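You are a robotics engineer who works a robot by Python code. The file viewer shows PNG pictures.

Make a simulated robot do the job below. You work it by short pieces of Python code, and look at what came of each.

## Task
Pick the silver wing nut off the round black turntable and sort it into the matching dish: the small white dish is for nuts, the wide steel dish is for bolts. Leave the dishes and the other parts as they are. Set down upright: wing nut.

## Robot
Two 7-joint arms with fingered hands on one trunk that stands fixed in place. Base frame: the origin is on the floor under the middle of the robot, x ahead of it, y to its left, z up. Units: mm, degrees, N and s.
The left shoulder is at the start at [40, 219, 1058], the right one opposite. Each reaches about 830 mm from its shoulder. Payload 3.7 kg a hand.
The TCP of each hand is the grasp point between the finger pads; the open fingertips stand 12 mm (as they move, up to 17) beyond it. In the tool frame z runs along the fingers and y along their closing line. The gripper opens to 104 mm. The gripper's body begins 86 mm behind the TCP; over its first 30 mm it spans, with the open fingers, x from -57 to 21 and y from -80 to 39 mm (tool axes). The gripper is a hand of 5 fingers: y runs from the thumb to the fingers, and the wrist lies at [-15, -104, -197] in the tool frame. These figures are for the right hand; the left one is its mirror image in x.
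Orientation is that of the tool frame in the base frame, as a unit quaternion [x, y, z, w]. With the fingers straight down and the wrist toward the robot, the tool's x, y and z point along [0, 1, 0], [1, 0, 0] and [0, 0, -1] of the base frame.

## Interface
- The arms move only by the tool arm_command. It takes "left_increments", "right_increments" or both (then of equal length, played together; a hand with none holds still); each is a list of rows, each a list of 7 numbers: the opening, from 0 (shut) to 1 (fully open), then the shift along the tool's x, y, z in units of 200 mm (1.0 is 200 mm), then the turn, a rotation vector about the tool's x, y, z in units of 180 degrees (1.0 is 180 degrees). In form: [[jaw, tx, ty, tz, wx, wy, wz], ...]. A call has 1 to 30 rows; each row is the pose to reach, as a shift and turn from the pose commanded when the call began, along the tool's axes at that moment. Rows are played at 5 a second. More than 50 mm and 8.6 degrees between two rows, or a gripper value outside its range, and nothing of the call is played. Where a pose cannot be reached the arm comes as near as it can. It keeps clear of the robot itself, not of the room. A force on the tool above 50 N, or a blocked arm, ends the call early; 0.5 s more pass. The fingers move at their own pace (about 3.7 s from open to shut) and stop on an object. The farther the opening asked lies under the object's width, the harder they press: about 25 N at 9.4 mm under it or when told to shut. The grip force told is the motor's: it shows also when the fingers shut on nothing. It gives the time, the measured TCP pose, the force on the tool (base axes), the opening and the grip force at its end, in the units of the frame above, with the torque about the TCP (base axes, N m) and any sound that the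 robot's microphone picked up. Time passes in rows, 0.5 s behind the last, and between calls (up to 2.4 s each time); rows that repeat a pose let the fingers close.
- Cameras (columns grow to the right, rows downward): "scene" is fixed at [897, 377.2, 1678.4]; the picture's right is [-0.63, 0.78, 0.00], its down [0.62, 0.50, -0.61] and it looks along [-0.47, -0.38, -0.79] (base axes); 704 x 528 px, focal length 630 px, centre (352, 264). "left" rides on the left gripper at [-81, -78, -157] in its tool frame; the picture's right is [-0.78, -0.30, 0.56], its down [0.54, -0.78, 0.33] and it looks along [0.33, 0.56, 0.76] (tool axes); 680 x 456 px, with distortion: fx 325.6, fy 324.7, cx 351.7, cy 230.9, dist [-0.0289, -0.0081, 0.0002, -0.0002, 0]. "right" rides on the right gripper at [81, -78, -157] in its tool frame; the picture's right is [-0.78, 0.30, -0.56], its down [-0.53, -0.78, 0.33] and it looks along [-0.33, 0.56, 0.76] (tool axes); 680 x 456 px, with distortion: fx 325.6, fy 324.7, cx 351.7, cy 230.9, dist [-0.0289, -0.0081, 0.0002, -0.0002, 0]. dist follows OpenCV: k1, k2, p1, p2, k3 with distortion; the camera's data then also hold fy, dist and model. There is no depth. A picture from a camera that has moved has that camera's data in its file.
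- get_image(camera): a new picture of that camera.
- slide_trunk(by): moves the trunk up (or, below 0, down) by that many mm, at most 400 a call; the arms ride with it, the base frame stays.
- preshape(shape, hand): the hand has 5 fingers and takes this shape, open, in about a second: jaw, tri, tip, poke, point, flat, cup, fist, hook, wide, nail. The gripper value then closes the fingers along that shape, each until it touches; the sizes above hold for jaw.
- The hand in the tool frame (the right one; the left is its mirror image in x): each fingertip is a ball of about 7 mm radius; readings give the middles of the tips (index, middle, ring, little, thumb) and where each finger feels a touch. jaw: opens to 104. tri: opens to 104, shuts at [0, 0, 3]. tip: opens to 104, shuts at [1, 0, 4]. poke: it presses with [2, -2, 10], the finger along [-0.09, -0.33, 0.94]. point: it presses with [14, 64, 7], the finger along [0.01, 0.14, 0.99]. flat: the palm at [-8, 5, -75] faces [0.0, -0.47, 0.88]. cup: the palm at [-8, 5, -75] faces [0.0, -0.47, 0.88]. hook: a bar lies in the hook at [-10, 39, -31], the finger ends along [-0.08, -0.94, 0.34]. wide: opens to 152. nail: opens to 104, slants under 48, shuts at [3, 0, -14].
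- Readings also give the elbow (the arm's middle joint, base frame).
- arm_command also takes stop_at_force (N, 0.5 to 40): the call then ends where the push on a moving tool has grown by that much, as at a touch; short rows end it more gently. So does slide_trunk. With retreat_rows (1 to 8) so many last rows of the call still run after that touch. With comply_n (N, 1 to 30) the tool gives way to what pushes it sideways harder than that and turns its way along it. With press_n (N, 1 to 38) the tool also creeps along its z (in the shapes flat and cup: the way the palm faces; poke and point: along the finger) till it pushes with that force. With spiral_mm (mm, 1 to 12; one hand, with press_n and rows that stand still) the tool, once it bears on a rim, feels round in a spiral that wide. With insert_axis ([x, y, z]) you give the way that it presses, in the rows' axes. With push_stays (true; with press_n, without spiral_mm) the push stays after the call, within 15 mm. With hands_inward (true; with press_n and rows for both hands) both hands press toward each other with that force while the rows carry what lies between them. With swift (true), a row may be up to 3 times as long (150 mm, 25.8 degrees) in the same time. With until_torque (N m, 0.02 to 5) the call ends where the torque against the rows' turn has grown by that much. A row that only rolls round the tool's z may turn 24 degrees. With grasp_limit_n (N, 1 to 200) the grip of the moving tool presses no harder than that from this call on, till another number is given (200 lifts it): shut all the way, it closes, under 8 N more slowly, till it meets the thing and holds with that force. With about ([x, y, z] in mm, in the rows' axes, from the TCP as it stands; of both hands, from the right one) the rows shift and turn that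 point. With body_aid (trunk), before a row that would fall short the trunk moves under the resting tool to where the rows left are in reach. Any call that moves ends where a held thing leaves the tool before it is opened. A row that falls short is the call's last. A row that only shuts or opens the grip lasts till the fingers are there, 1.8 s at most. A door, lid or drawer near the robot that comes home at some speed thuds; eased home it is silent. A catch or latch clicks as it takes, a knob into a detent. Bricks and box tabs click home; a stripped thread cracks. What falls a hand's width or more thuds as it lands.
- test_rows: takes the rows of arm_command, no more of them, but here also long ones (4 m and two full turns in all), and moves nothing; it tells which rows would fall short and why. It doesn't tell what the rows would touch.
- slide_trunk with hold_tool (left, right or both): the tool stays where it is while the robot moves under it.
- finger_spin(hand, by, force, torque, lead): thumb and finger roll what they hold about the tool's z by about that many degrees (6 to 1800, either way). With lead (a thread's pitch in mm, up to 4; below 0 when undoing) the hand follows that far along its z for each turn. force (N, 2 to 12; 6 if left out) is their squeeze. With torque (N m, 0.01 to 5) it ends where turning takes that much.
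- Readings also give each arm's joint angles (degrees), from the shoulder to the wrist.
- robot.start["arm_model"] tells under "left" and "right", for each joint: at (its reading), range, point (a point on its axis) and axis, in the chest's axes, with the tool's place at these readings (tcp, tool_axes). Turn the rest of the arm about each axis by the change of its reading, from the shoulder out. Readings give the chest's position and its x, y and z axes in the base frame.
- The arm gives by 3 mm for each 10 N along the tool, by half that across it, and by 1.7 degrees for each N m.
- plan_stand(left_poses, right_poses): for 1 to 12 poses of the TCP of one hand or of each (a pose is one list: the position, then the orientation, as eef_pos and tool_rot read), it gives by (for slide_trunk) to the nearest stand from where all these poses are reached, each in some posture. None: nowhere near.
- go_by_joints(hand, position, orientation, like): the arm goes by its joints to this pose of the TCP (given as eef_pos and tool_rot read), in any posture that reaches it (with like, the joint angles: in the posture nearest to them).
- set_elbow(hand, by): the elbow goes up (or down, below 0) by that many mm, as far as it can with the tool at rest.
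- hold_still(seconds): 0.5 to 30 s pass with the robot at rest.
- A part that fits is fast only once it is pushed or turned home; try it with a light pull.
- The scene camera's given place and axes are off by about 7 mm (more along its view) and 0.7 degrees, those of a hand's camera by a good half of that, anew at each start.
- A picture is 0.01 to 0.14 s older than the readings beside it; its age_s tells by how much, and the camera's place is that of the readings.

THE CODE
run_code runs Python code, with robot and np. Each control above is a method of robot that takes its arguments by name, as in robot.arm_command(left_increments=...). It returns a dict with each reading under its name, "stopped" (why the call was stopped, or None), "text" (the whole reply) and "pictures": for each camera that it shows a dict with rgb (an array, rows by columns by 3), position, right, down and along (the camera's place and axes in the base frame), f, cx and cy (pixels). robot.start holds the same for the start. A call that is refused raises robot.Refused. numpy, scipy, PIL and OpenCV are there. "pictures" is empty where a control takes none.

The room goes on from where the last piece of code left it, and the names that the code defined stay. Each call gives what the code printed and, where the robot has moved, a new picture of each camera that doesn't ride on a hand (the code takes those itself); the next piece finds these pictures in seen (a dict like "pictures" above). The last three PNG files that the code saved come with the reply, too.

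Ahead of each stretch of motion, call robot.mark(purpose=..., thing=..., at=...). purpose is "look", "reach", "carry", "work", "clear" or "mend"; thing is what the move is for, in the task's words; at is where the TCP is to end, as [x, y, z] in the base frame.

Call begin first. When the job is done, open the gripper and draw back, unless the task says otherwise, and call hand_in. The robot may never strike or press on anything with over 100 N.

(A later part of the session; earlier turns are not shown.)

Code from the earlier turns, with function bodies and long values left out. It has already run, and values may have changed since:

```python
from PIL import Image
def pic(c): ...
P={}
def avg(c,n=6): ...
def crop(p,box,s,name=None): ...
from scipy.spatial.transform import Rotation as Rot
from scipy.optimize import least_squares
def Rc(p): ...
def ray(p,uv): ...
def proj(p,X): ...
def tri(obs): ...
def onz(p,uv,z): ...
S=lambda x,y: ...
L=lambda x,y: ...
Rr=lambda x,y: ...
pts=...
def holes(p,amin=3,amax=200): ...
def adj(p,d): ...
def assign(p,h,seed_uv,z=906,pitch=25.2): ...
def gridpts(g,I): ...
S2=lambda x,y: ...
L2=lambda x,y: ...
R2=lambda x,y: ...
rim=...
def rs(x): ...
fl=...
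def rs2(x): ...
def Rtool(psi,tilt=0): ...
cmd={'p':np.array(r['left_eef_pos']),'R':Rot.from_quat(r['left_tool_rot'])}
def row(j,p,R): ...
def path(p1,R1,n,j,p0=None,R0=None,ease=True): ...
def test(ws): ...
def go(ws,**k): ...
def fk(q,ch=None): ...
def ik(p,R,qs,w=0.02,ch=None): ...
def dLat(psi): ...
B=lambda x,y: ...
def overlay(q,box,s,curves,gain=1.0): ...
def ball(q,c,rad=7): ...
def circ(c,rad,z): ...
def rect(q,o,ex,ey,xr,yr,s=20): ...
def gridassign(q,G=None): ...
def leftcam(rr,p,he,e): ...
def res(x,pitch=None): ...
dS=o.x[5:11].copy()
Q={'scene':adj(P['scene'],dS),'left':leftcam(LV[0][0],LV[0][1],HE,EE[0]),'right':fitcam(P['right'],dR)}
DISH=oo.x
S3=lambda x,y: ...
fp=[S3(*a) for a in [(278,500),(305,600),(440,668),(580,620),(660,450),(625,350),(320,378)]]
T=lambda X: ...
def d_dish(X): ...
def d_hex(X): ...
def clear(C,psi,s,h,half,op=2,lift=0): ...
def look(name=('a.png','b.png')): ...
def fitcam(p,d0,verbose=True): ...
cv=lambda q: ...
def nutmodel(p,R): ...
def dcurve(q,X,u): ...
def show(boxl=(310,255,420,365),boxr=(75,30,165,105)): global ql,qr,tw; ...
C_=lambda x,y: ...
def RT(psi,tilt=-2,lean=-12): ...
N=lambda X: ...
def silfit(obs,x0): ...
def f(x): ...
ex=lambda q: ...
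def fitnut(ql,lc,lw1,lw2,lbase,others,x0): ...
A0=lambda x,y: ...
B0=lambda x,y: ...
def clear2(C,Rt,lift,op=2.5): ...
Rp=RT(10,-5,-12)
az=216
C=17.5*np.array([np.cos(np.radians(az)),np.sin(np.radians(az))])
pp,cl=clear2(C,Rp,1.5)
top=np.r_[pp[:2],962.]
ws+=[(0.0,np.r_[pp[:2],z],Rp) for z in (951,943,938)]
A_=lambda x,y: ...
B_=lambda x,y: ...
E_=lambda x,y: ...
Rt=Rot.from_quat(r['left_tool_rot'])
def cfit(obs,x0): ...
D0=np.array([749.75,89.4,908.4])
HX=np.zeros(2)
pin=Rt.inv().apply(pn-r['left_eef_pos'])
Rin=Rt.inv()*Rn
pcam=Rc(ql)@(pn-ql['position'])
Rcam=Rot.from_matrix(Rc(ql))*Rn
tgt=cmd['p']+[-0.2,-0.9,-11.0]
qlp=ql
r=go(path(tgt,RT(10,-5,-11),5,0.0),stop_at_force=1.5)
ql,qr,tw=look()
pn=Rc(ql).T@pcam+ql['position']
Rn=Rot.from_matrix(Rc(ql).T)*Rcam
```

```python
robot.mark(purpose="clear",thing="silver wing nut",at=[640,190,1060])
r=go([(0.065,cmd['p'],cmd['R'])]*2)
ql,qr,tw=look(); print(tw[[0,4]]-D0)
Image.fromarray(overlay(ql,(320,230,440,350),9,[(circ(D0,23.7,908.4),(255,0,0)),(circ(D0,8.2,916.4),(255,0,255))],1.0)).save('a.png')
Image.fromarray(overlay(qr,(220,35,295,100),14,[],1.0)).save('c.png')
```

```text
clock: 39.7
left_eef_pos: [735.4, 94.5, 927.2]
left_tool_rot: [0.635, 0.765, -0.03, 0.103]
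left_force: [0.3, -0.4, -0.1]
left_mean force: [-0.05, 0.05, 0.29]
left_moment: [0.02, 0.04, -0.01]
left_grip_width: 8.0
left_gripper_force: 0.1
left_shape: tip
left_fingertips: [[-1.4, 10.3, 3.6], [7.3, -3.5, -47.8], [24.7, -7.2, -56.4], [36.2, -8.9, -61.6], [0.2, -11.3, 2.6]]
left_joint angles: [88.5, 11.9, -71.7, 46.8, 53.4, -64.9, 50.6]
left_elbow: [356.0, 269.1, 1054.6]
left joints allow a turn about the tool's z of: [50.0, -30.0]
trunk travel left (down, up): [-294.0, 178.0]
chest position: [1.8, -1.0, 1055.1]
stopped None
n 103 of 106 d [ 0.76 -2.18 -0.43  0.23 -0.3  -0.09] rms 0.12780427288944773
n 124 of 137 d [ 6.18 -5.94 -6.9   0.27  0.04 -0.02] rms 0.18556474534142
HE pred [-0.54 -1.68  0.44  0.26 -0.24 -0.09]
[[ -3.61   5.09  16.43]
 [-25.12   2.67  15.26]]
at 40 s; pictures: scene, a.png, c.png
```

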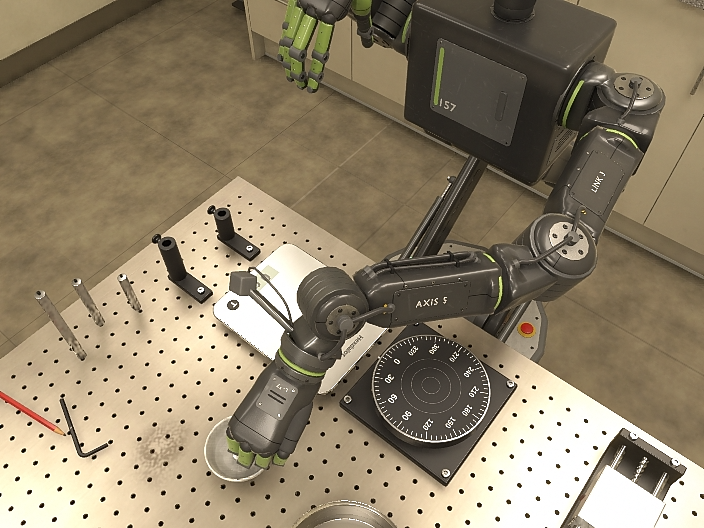

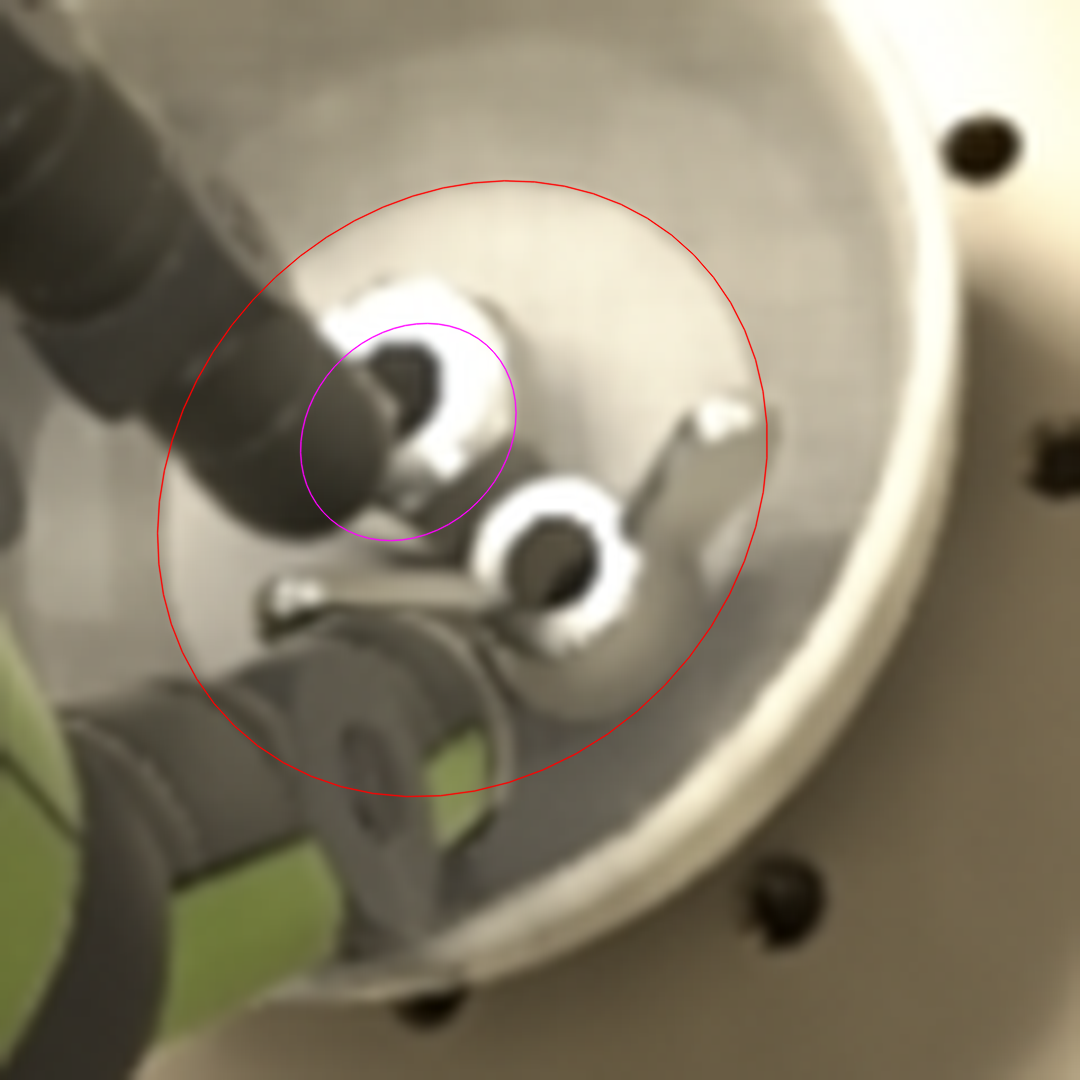

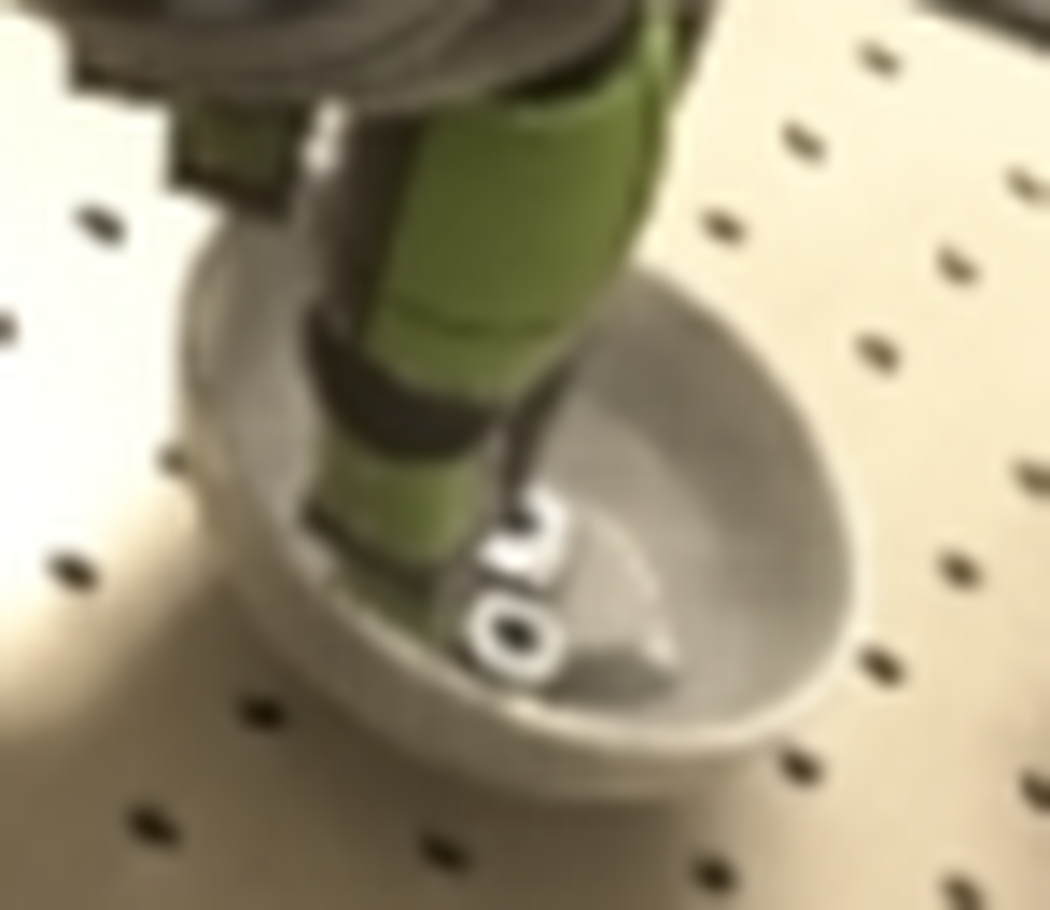

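```python
p0=cmd['p'].copy(); R0=cmd['R']
end=np.array([610,200,1060.])
robot.mark(purpose="clear",thing="silver wing nut",at=end.tolist())
ws=[(0.065,p0+[-0.5,-0.5,3],R0),(0.065,p0+[-0.8,-0.5,9],R0),(0.065,p0+[-1,0,18],R0),(0.065,p0+[-2,1,30],R0)]
w=(R0.inv()*RT(0,0,0)).as_rotvec(); a=p0+[-2,1,30]; b=a+[-8,6,60]
for t in np.linspace(0,1,15)[1:]:
    s=t+0.6*t*t*(1-t); ws.append((1.0,(1-s)**2*a+2*s*(1-s)*b+s*s*end,R0*Rot.from_rotvec(w*s*s)))
t=test(ws)
if 'every row' in t['text']:
    r=go(ws)
    ql,qr,tw=look(); qs=adj(avg('scene',10),dS)
    u=proj(ql,D0+[0,0,10]).round().astype(int); bl=(u[0]-45,u[1]-45,u[0]+45,u[1]+45); print(bl)
    Image.fromarray(overlay(ql,bl,10,[],1.3)).save('a.png')
    Image.fromarray(overlay(qs,(195,405,285,495),10,[],1.8)).save('b.png')
    Image.fromarray(overlay(qr,(220,35,295,100),14,[],1.8)).save('c.png')
```

```text
every row is in reach
left fingertips at the last pose, as now bent (base frame): [[620.0, 199.0, 1056.0], [606.0, 208.0, 1107.0], [603.0, 225.0, 1116.0], [601.0, 237.0, 1122.0], [599.0, 200.0, 1057.0]]
clock: 44.1
left_eef_pos: [609.9, 200.5, 1061.0]
left_tool_rot: [0.707, 0.707, -0.002, -0.001]
left_force: [0.0, 0.1, -0.1]
left_moment: [0.02, 0.0, 0.01]
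left_grip_width: 93.6
left_gripper_force: 0.1
left_shape: tip
left_fingertips: [[0.2, 57.5, 1.7], [7.3, -3.5, -47.8], [25.4, -7.0, -55.2], [36.2, -8.9, -61.6], [0.4, -60.1, 1.1]]
left_joint angles: [101.5, 33.9, -68.8, 75.6, 68.3, -90.6, 37.7]
left_elbow: [304.2, 378.0, 1115.7]
left joints allow a turn about the tool's z of: [80.0, -90.0]
trunk travel left (down, up): [-294.0, 178.0]
chest position: [0.8, 1.1, 1054.3]
stopped None
n 162 of 169 d [-2.62 -2.17  0.36  0.26 -0.4  -0.14] rms 0.24884049758079016
n 145 of 158 d [ 6.9  -7.24 -6.24  0.37 -0.02 -0.06] rms 0.16664001726505792
HE pred [-0.81 -1.61  0.21  0.2  -0.26 -0.16]
(np.int64(425), np.int64(106), np.int64(515), np.int64(196))
at 55 s; pictures: scene, a.png, b.png, c.png
```

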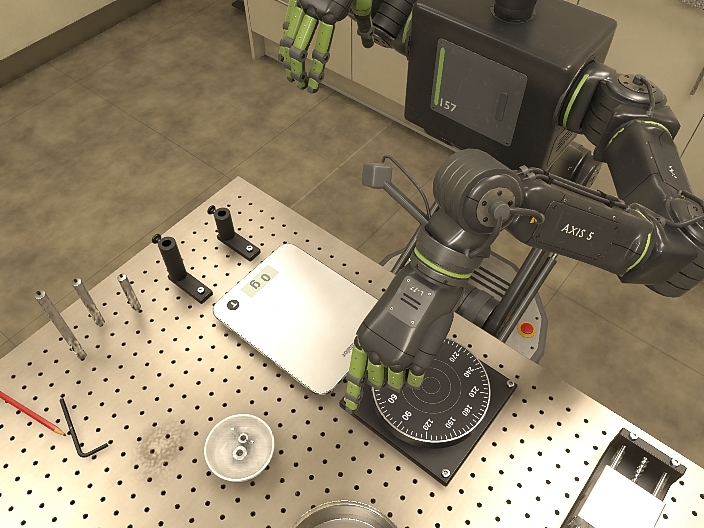

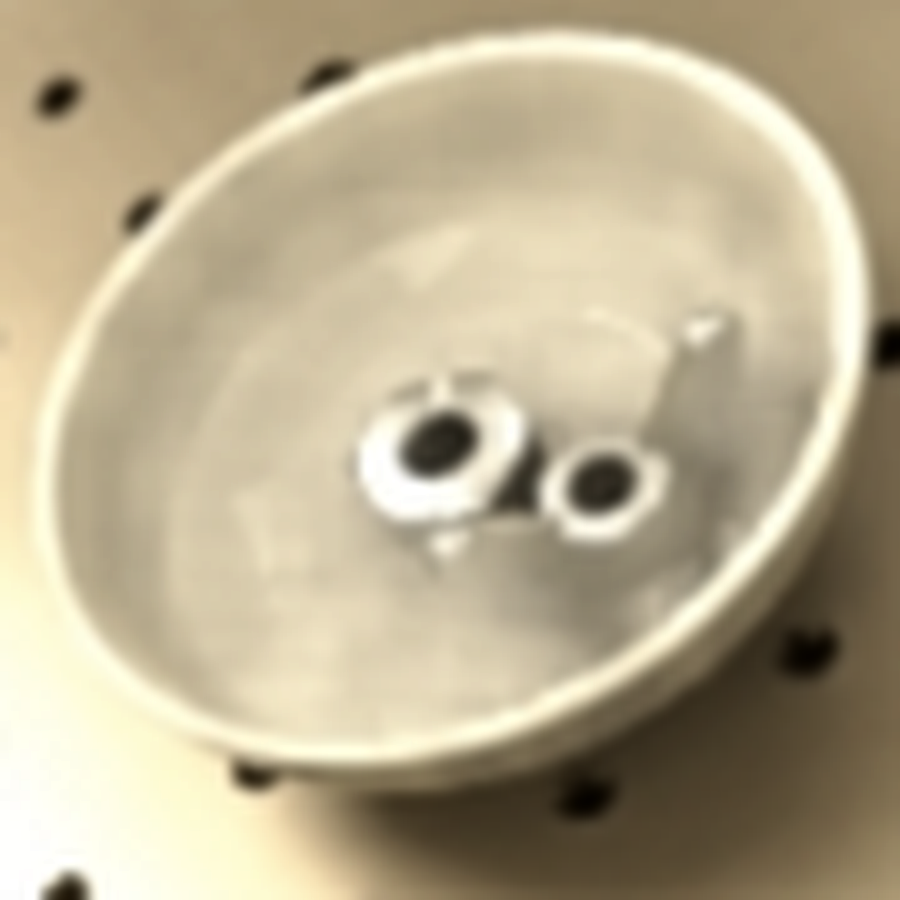

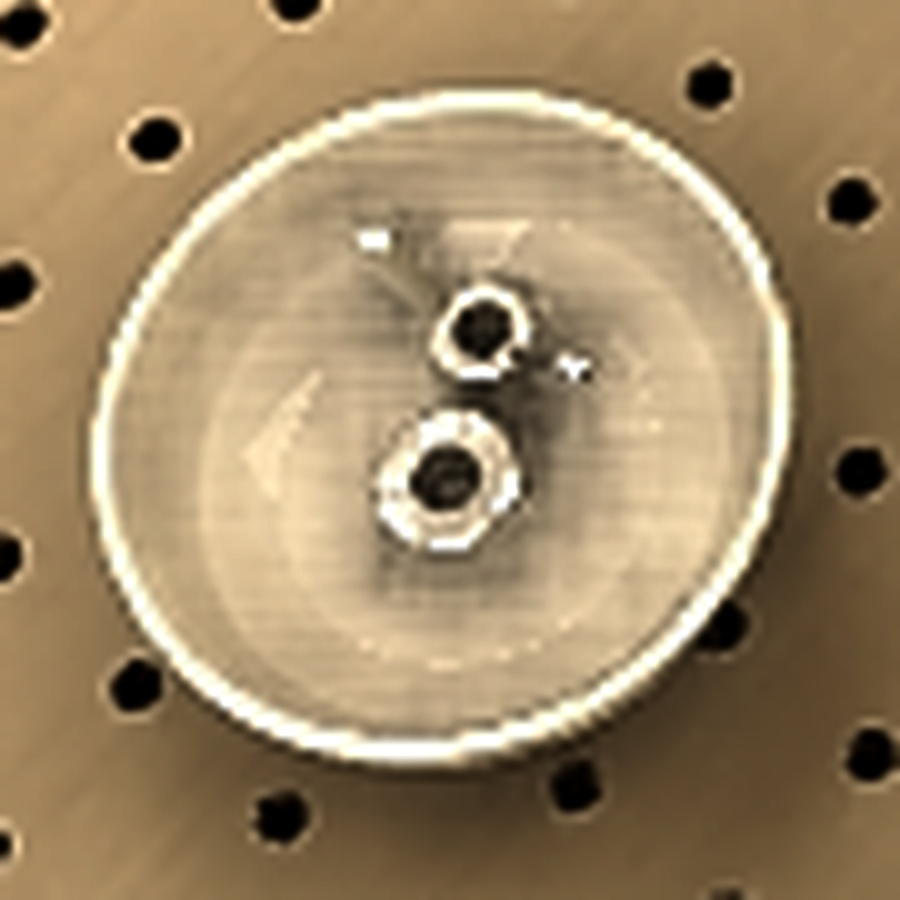

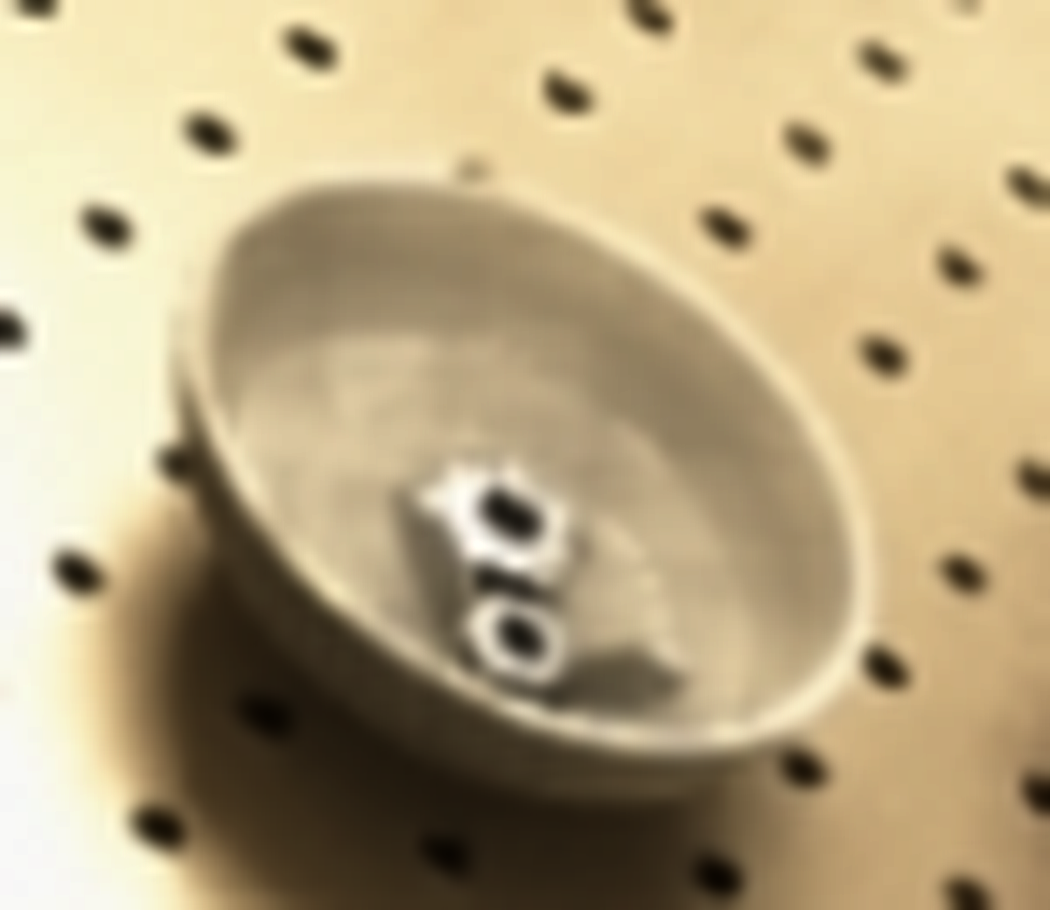

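```python
A_=lambda x,y:np.array([425+x/10,106+y/10])
o_={}
for nm,a,b in [('top',(603,486),(482,330)),('w1',(702,327),(374,238)),('w2',(449,544),(573,366)),('hex',(441,444),(446,479))]:
    X,e=tri([(ql,A_(*a)),(qs,S3(*b))]); o_[nm]=X; print(nm,X-D0,e)
ax=(o_['w1']+o_['w2'])/2-o_['top']; print('tilt',np.degrees(np.arccos(ax[2]/np.linalg.norm(ax))))
ql2,qr2,tw=look(); qs2=adj(avg('scene',10),dS)
def top(q,c):
    im=rect(q,np.array([c[0],c[1],916.0]),np.array([1.,0,0]),np.array([0,1.,0]),(-16,16),(-16,16),s=12); return (255*(im/255.)**2).astype(np.uint8)
Image.fromarray(np.vstack([np.hstack([top(Q['scene'],D0),top(Q['left'],D0),top(qlp,D0)]),np.hstack([top(qs,o_['hex']),top(qs2,o_['hex']),top(ql2,o_['hex'])])])).save('a.png')
crop(ql2,(0,0,680,456),2,'b.png')
Image.fromarray(np.hstack([np.array(crop(q,(0,0,340,290),2)) for q in (P['right'],qr2)])).save('c.png')
```

```text
top [-13.07  -9.29   8.01] [array([ 0., -0.]), array([0., 0.])]
w1 [-11.   -24.23  18.35] [array([-0.,  0.]), array([-0., -0.])]
w2 [-14.9    6.52  17.64] [array([ 0. , -0.1]), array([0., 0.])]
hex [3.27 0.51 7.61] [array([-0.1,  0.1]), array([-0.1, -0. ])]
tilt 2.588255108199818
n 162 of 168 d [-2.61 -2.17  0.35  0.26 -0.4  -0.14] rms 0.2512830489669069
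n 145 of 158 d [ 6.89 -7.22 -6.25  0.36 -0.02 -0.06] rms 0.16815102732499146
HE pred [-0.81 -1.61  0.21  0.2  -0.26 -0.16]
at 68 s; pictures: a.png, b.png, c.png
```

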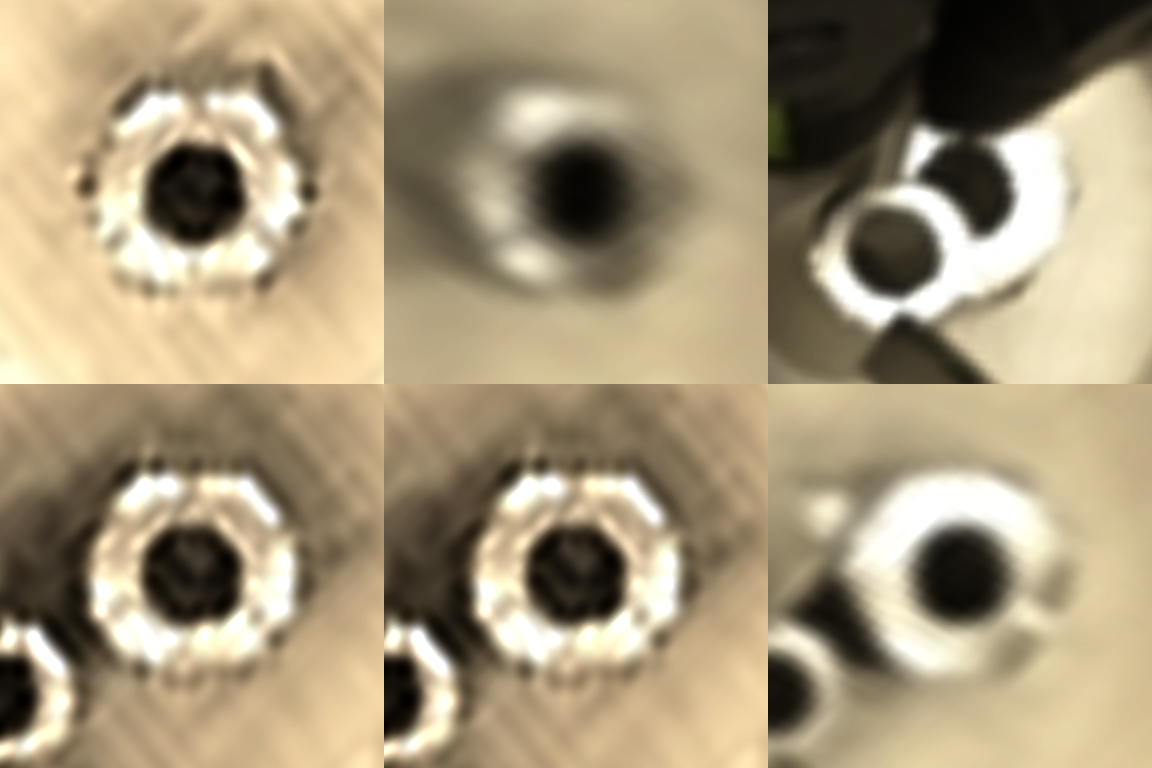

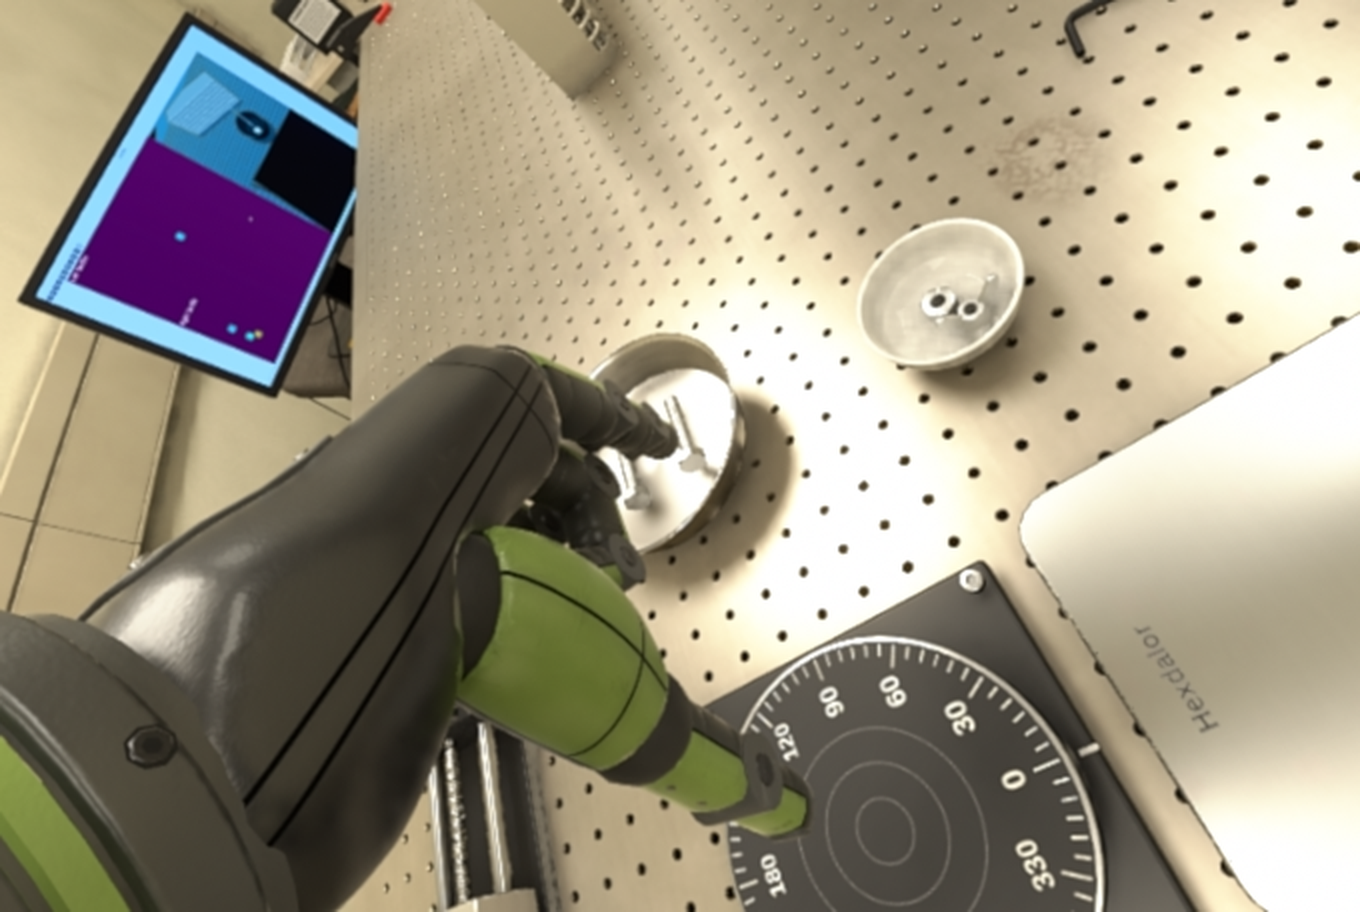

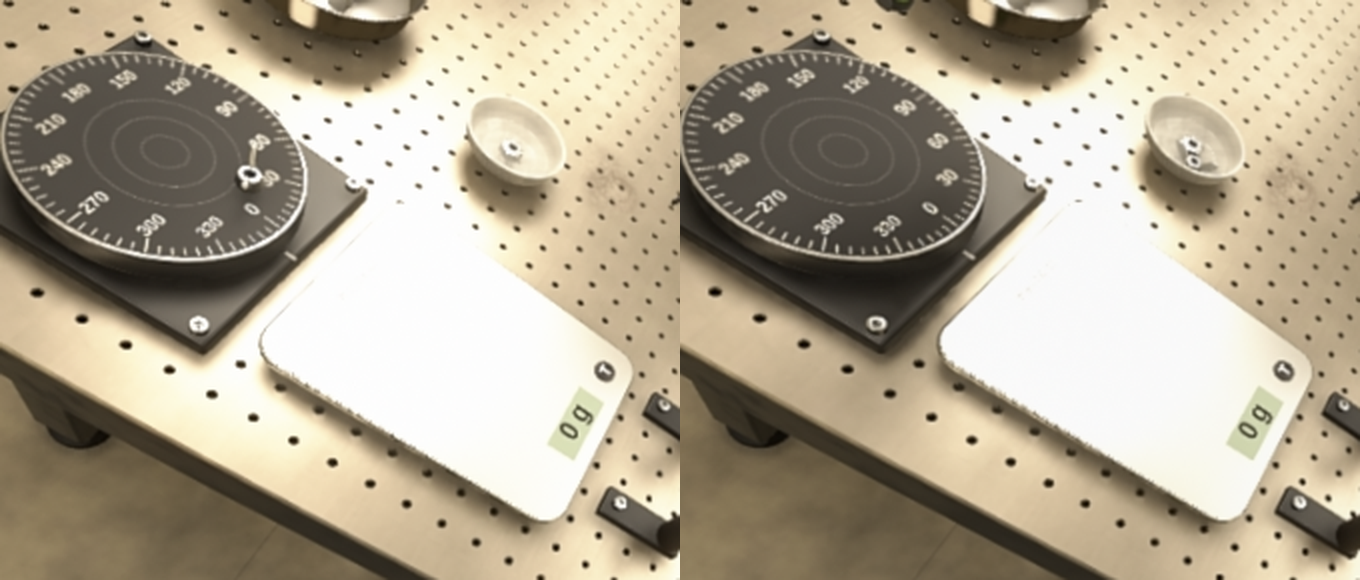

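```python
def hexmodel(c,a):
    an=np.radians(a+60*np.arange(6)); V=lambda z:np.c_[c[0]+9.3*np.cos(an),c[1]+9.3*np.sin(an),np.full(6,z)]
    return [(V(915.4),(255,0,0))]+[(np.array([V(915.4)[i],V(908.8)[i]]),(0,160,255)) for i in range(6)]
def tile(q,c,cur,half=14,s=14):
    u=proj(q,np.r_[c[:2],914]).round().astype(int); return overlay(q,(u[0]-half,u[1]-half,u[0]+half,u[1]+half),s,cur,1.6)
hc=o_['hex']
Image.fromarray(np.vstack([np.hstack([tile(q,hc,cur) for cur in ([],hexmodel(hc,0),hexmodel(hc,-15),hexmodel(hc,-30))]) for q in (ql2,qs2,qr2)])).save('a.png')
Image.fromarray(np.vstack([np.hstack([tile(q,D0,cur) for q in (Q['left'],Q['scene'],Q['right'],qlp)]) for cur in ([],hexmodel(D0,0))])).save('b.png')
```

```text
at 68 s; pictures: a.png, b.png
```

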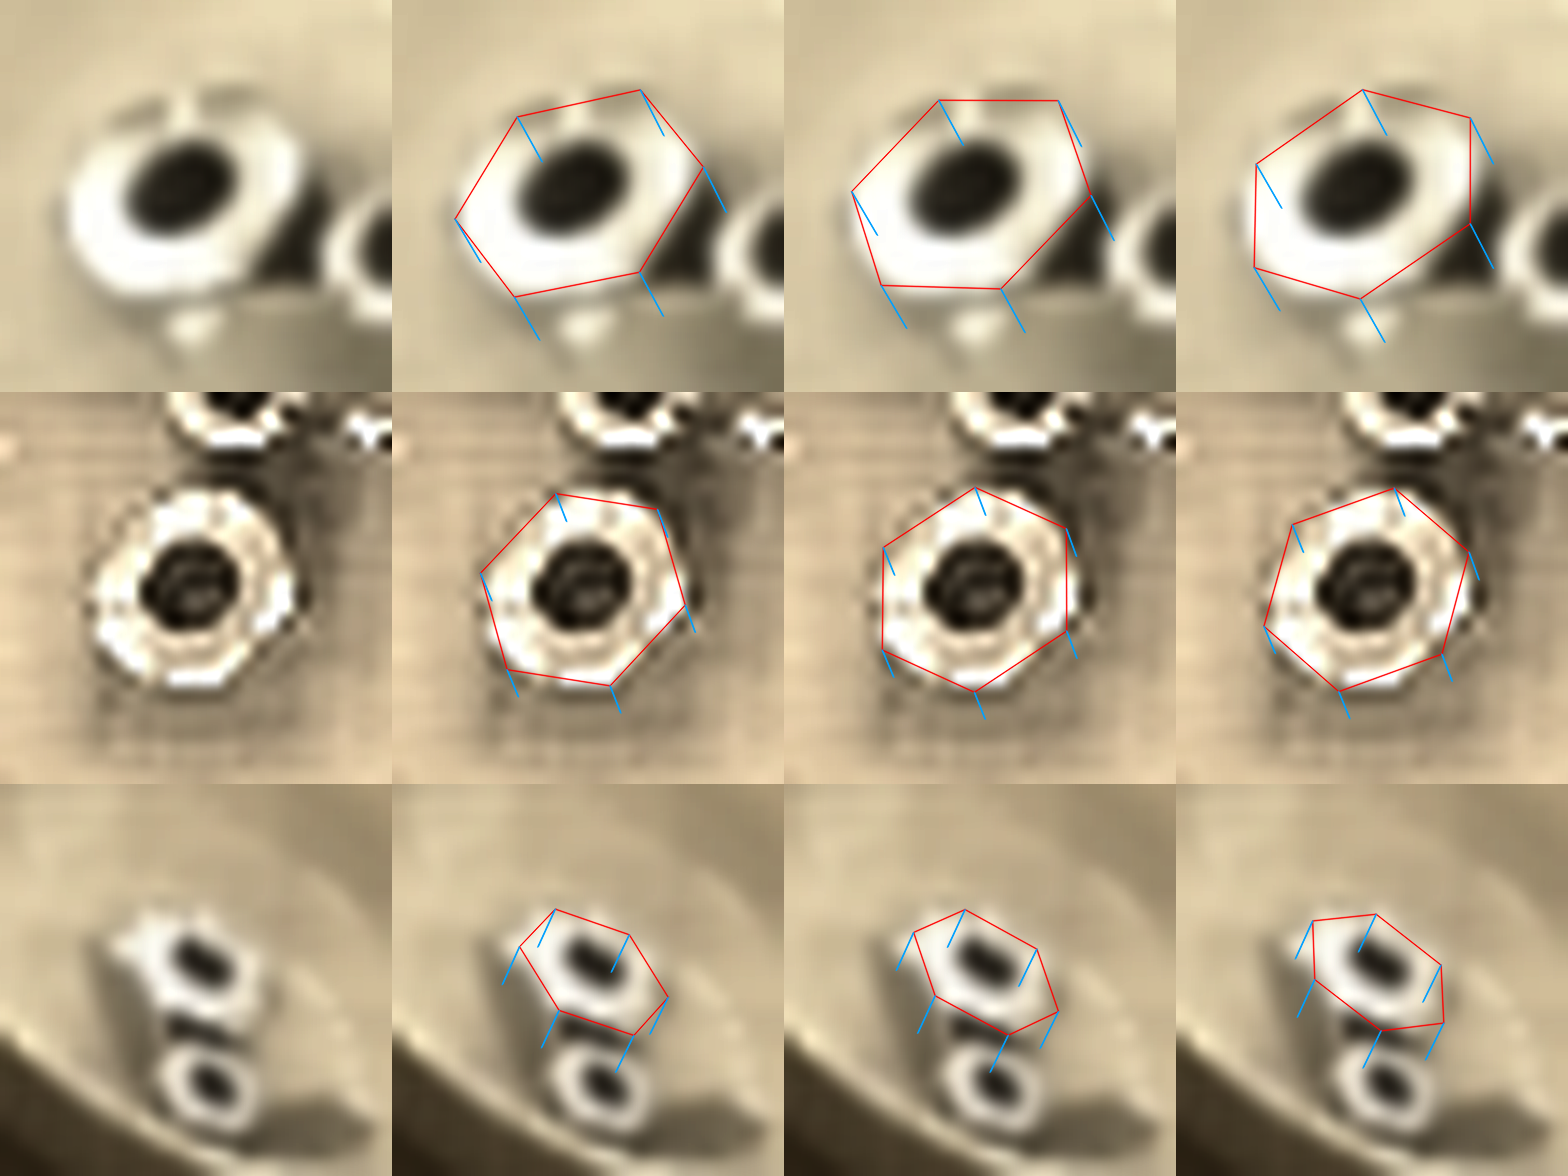

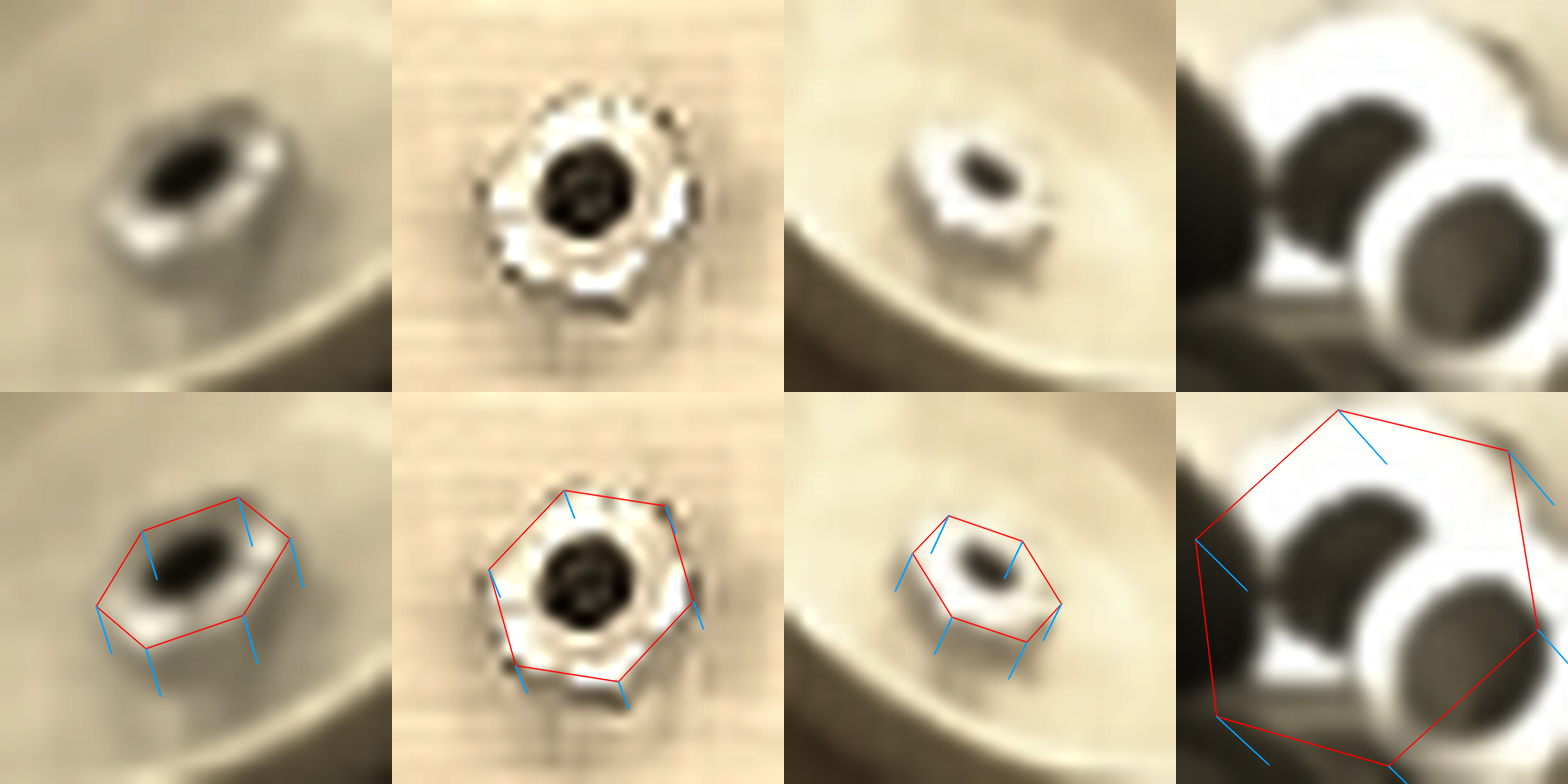

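Request:
hand_in()

```text
Handed in.
```

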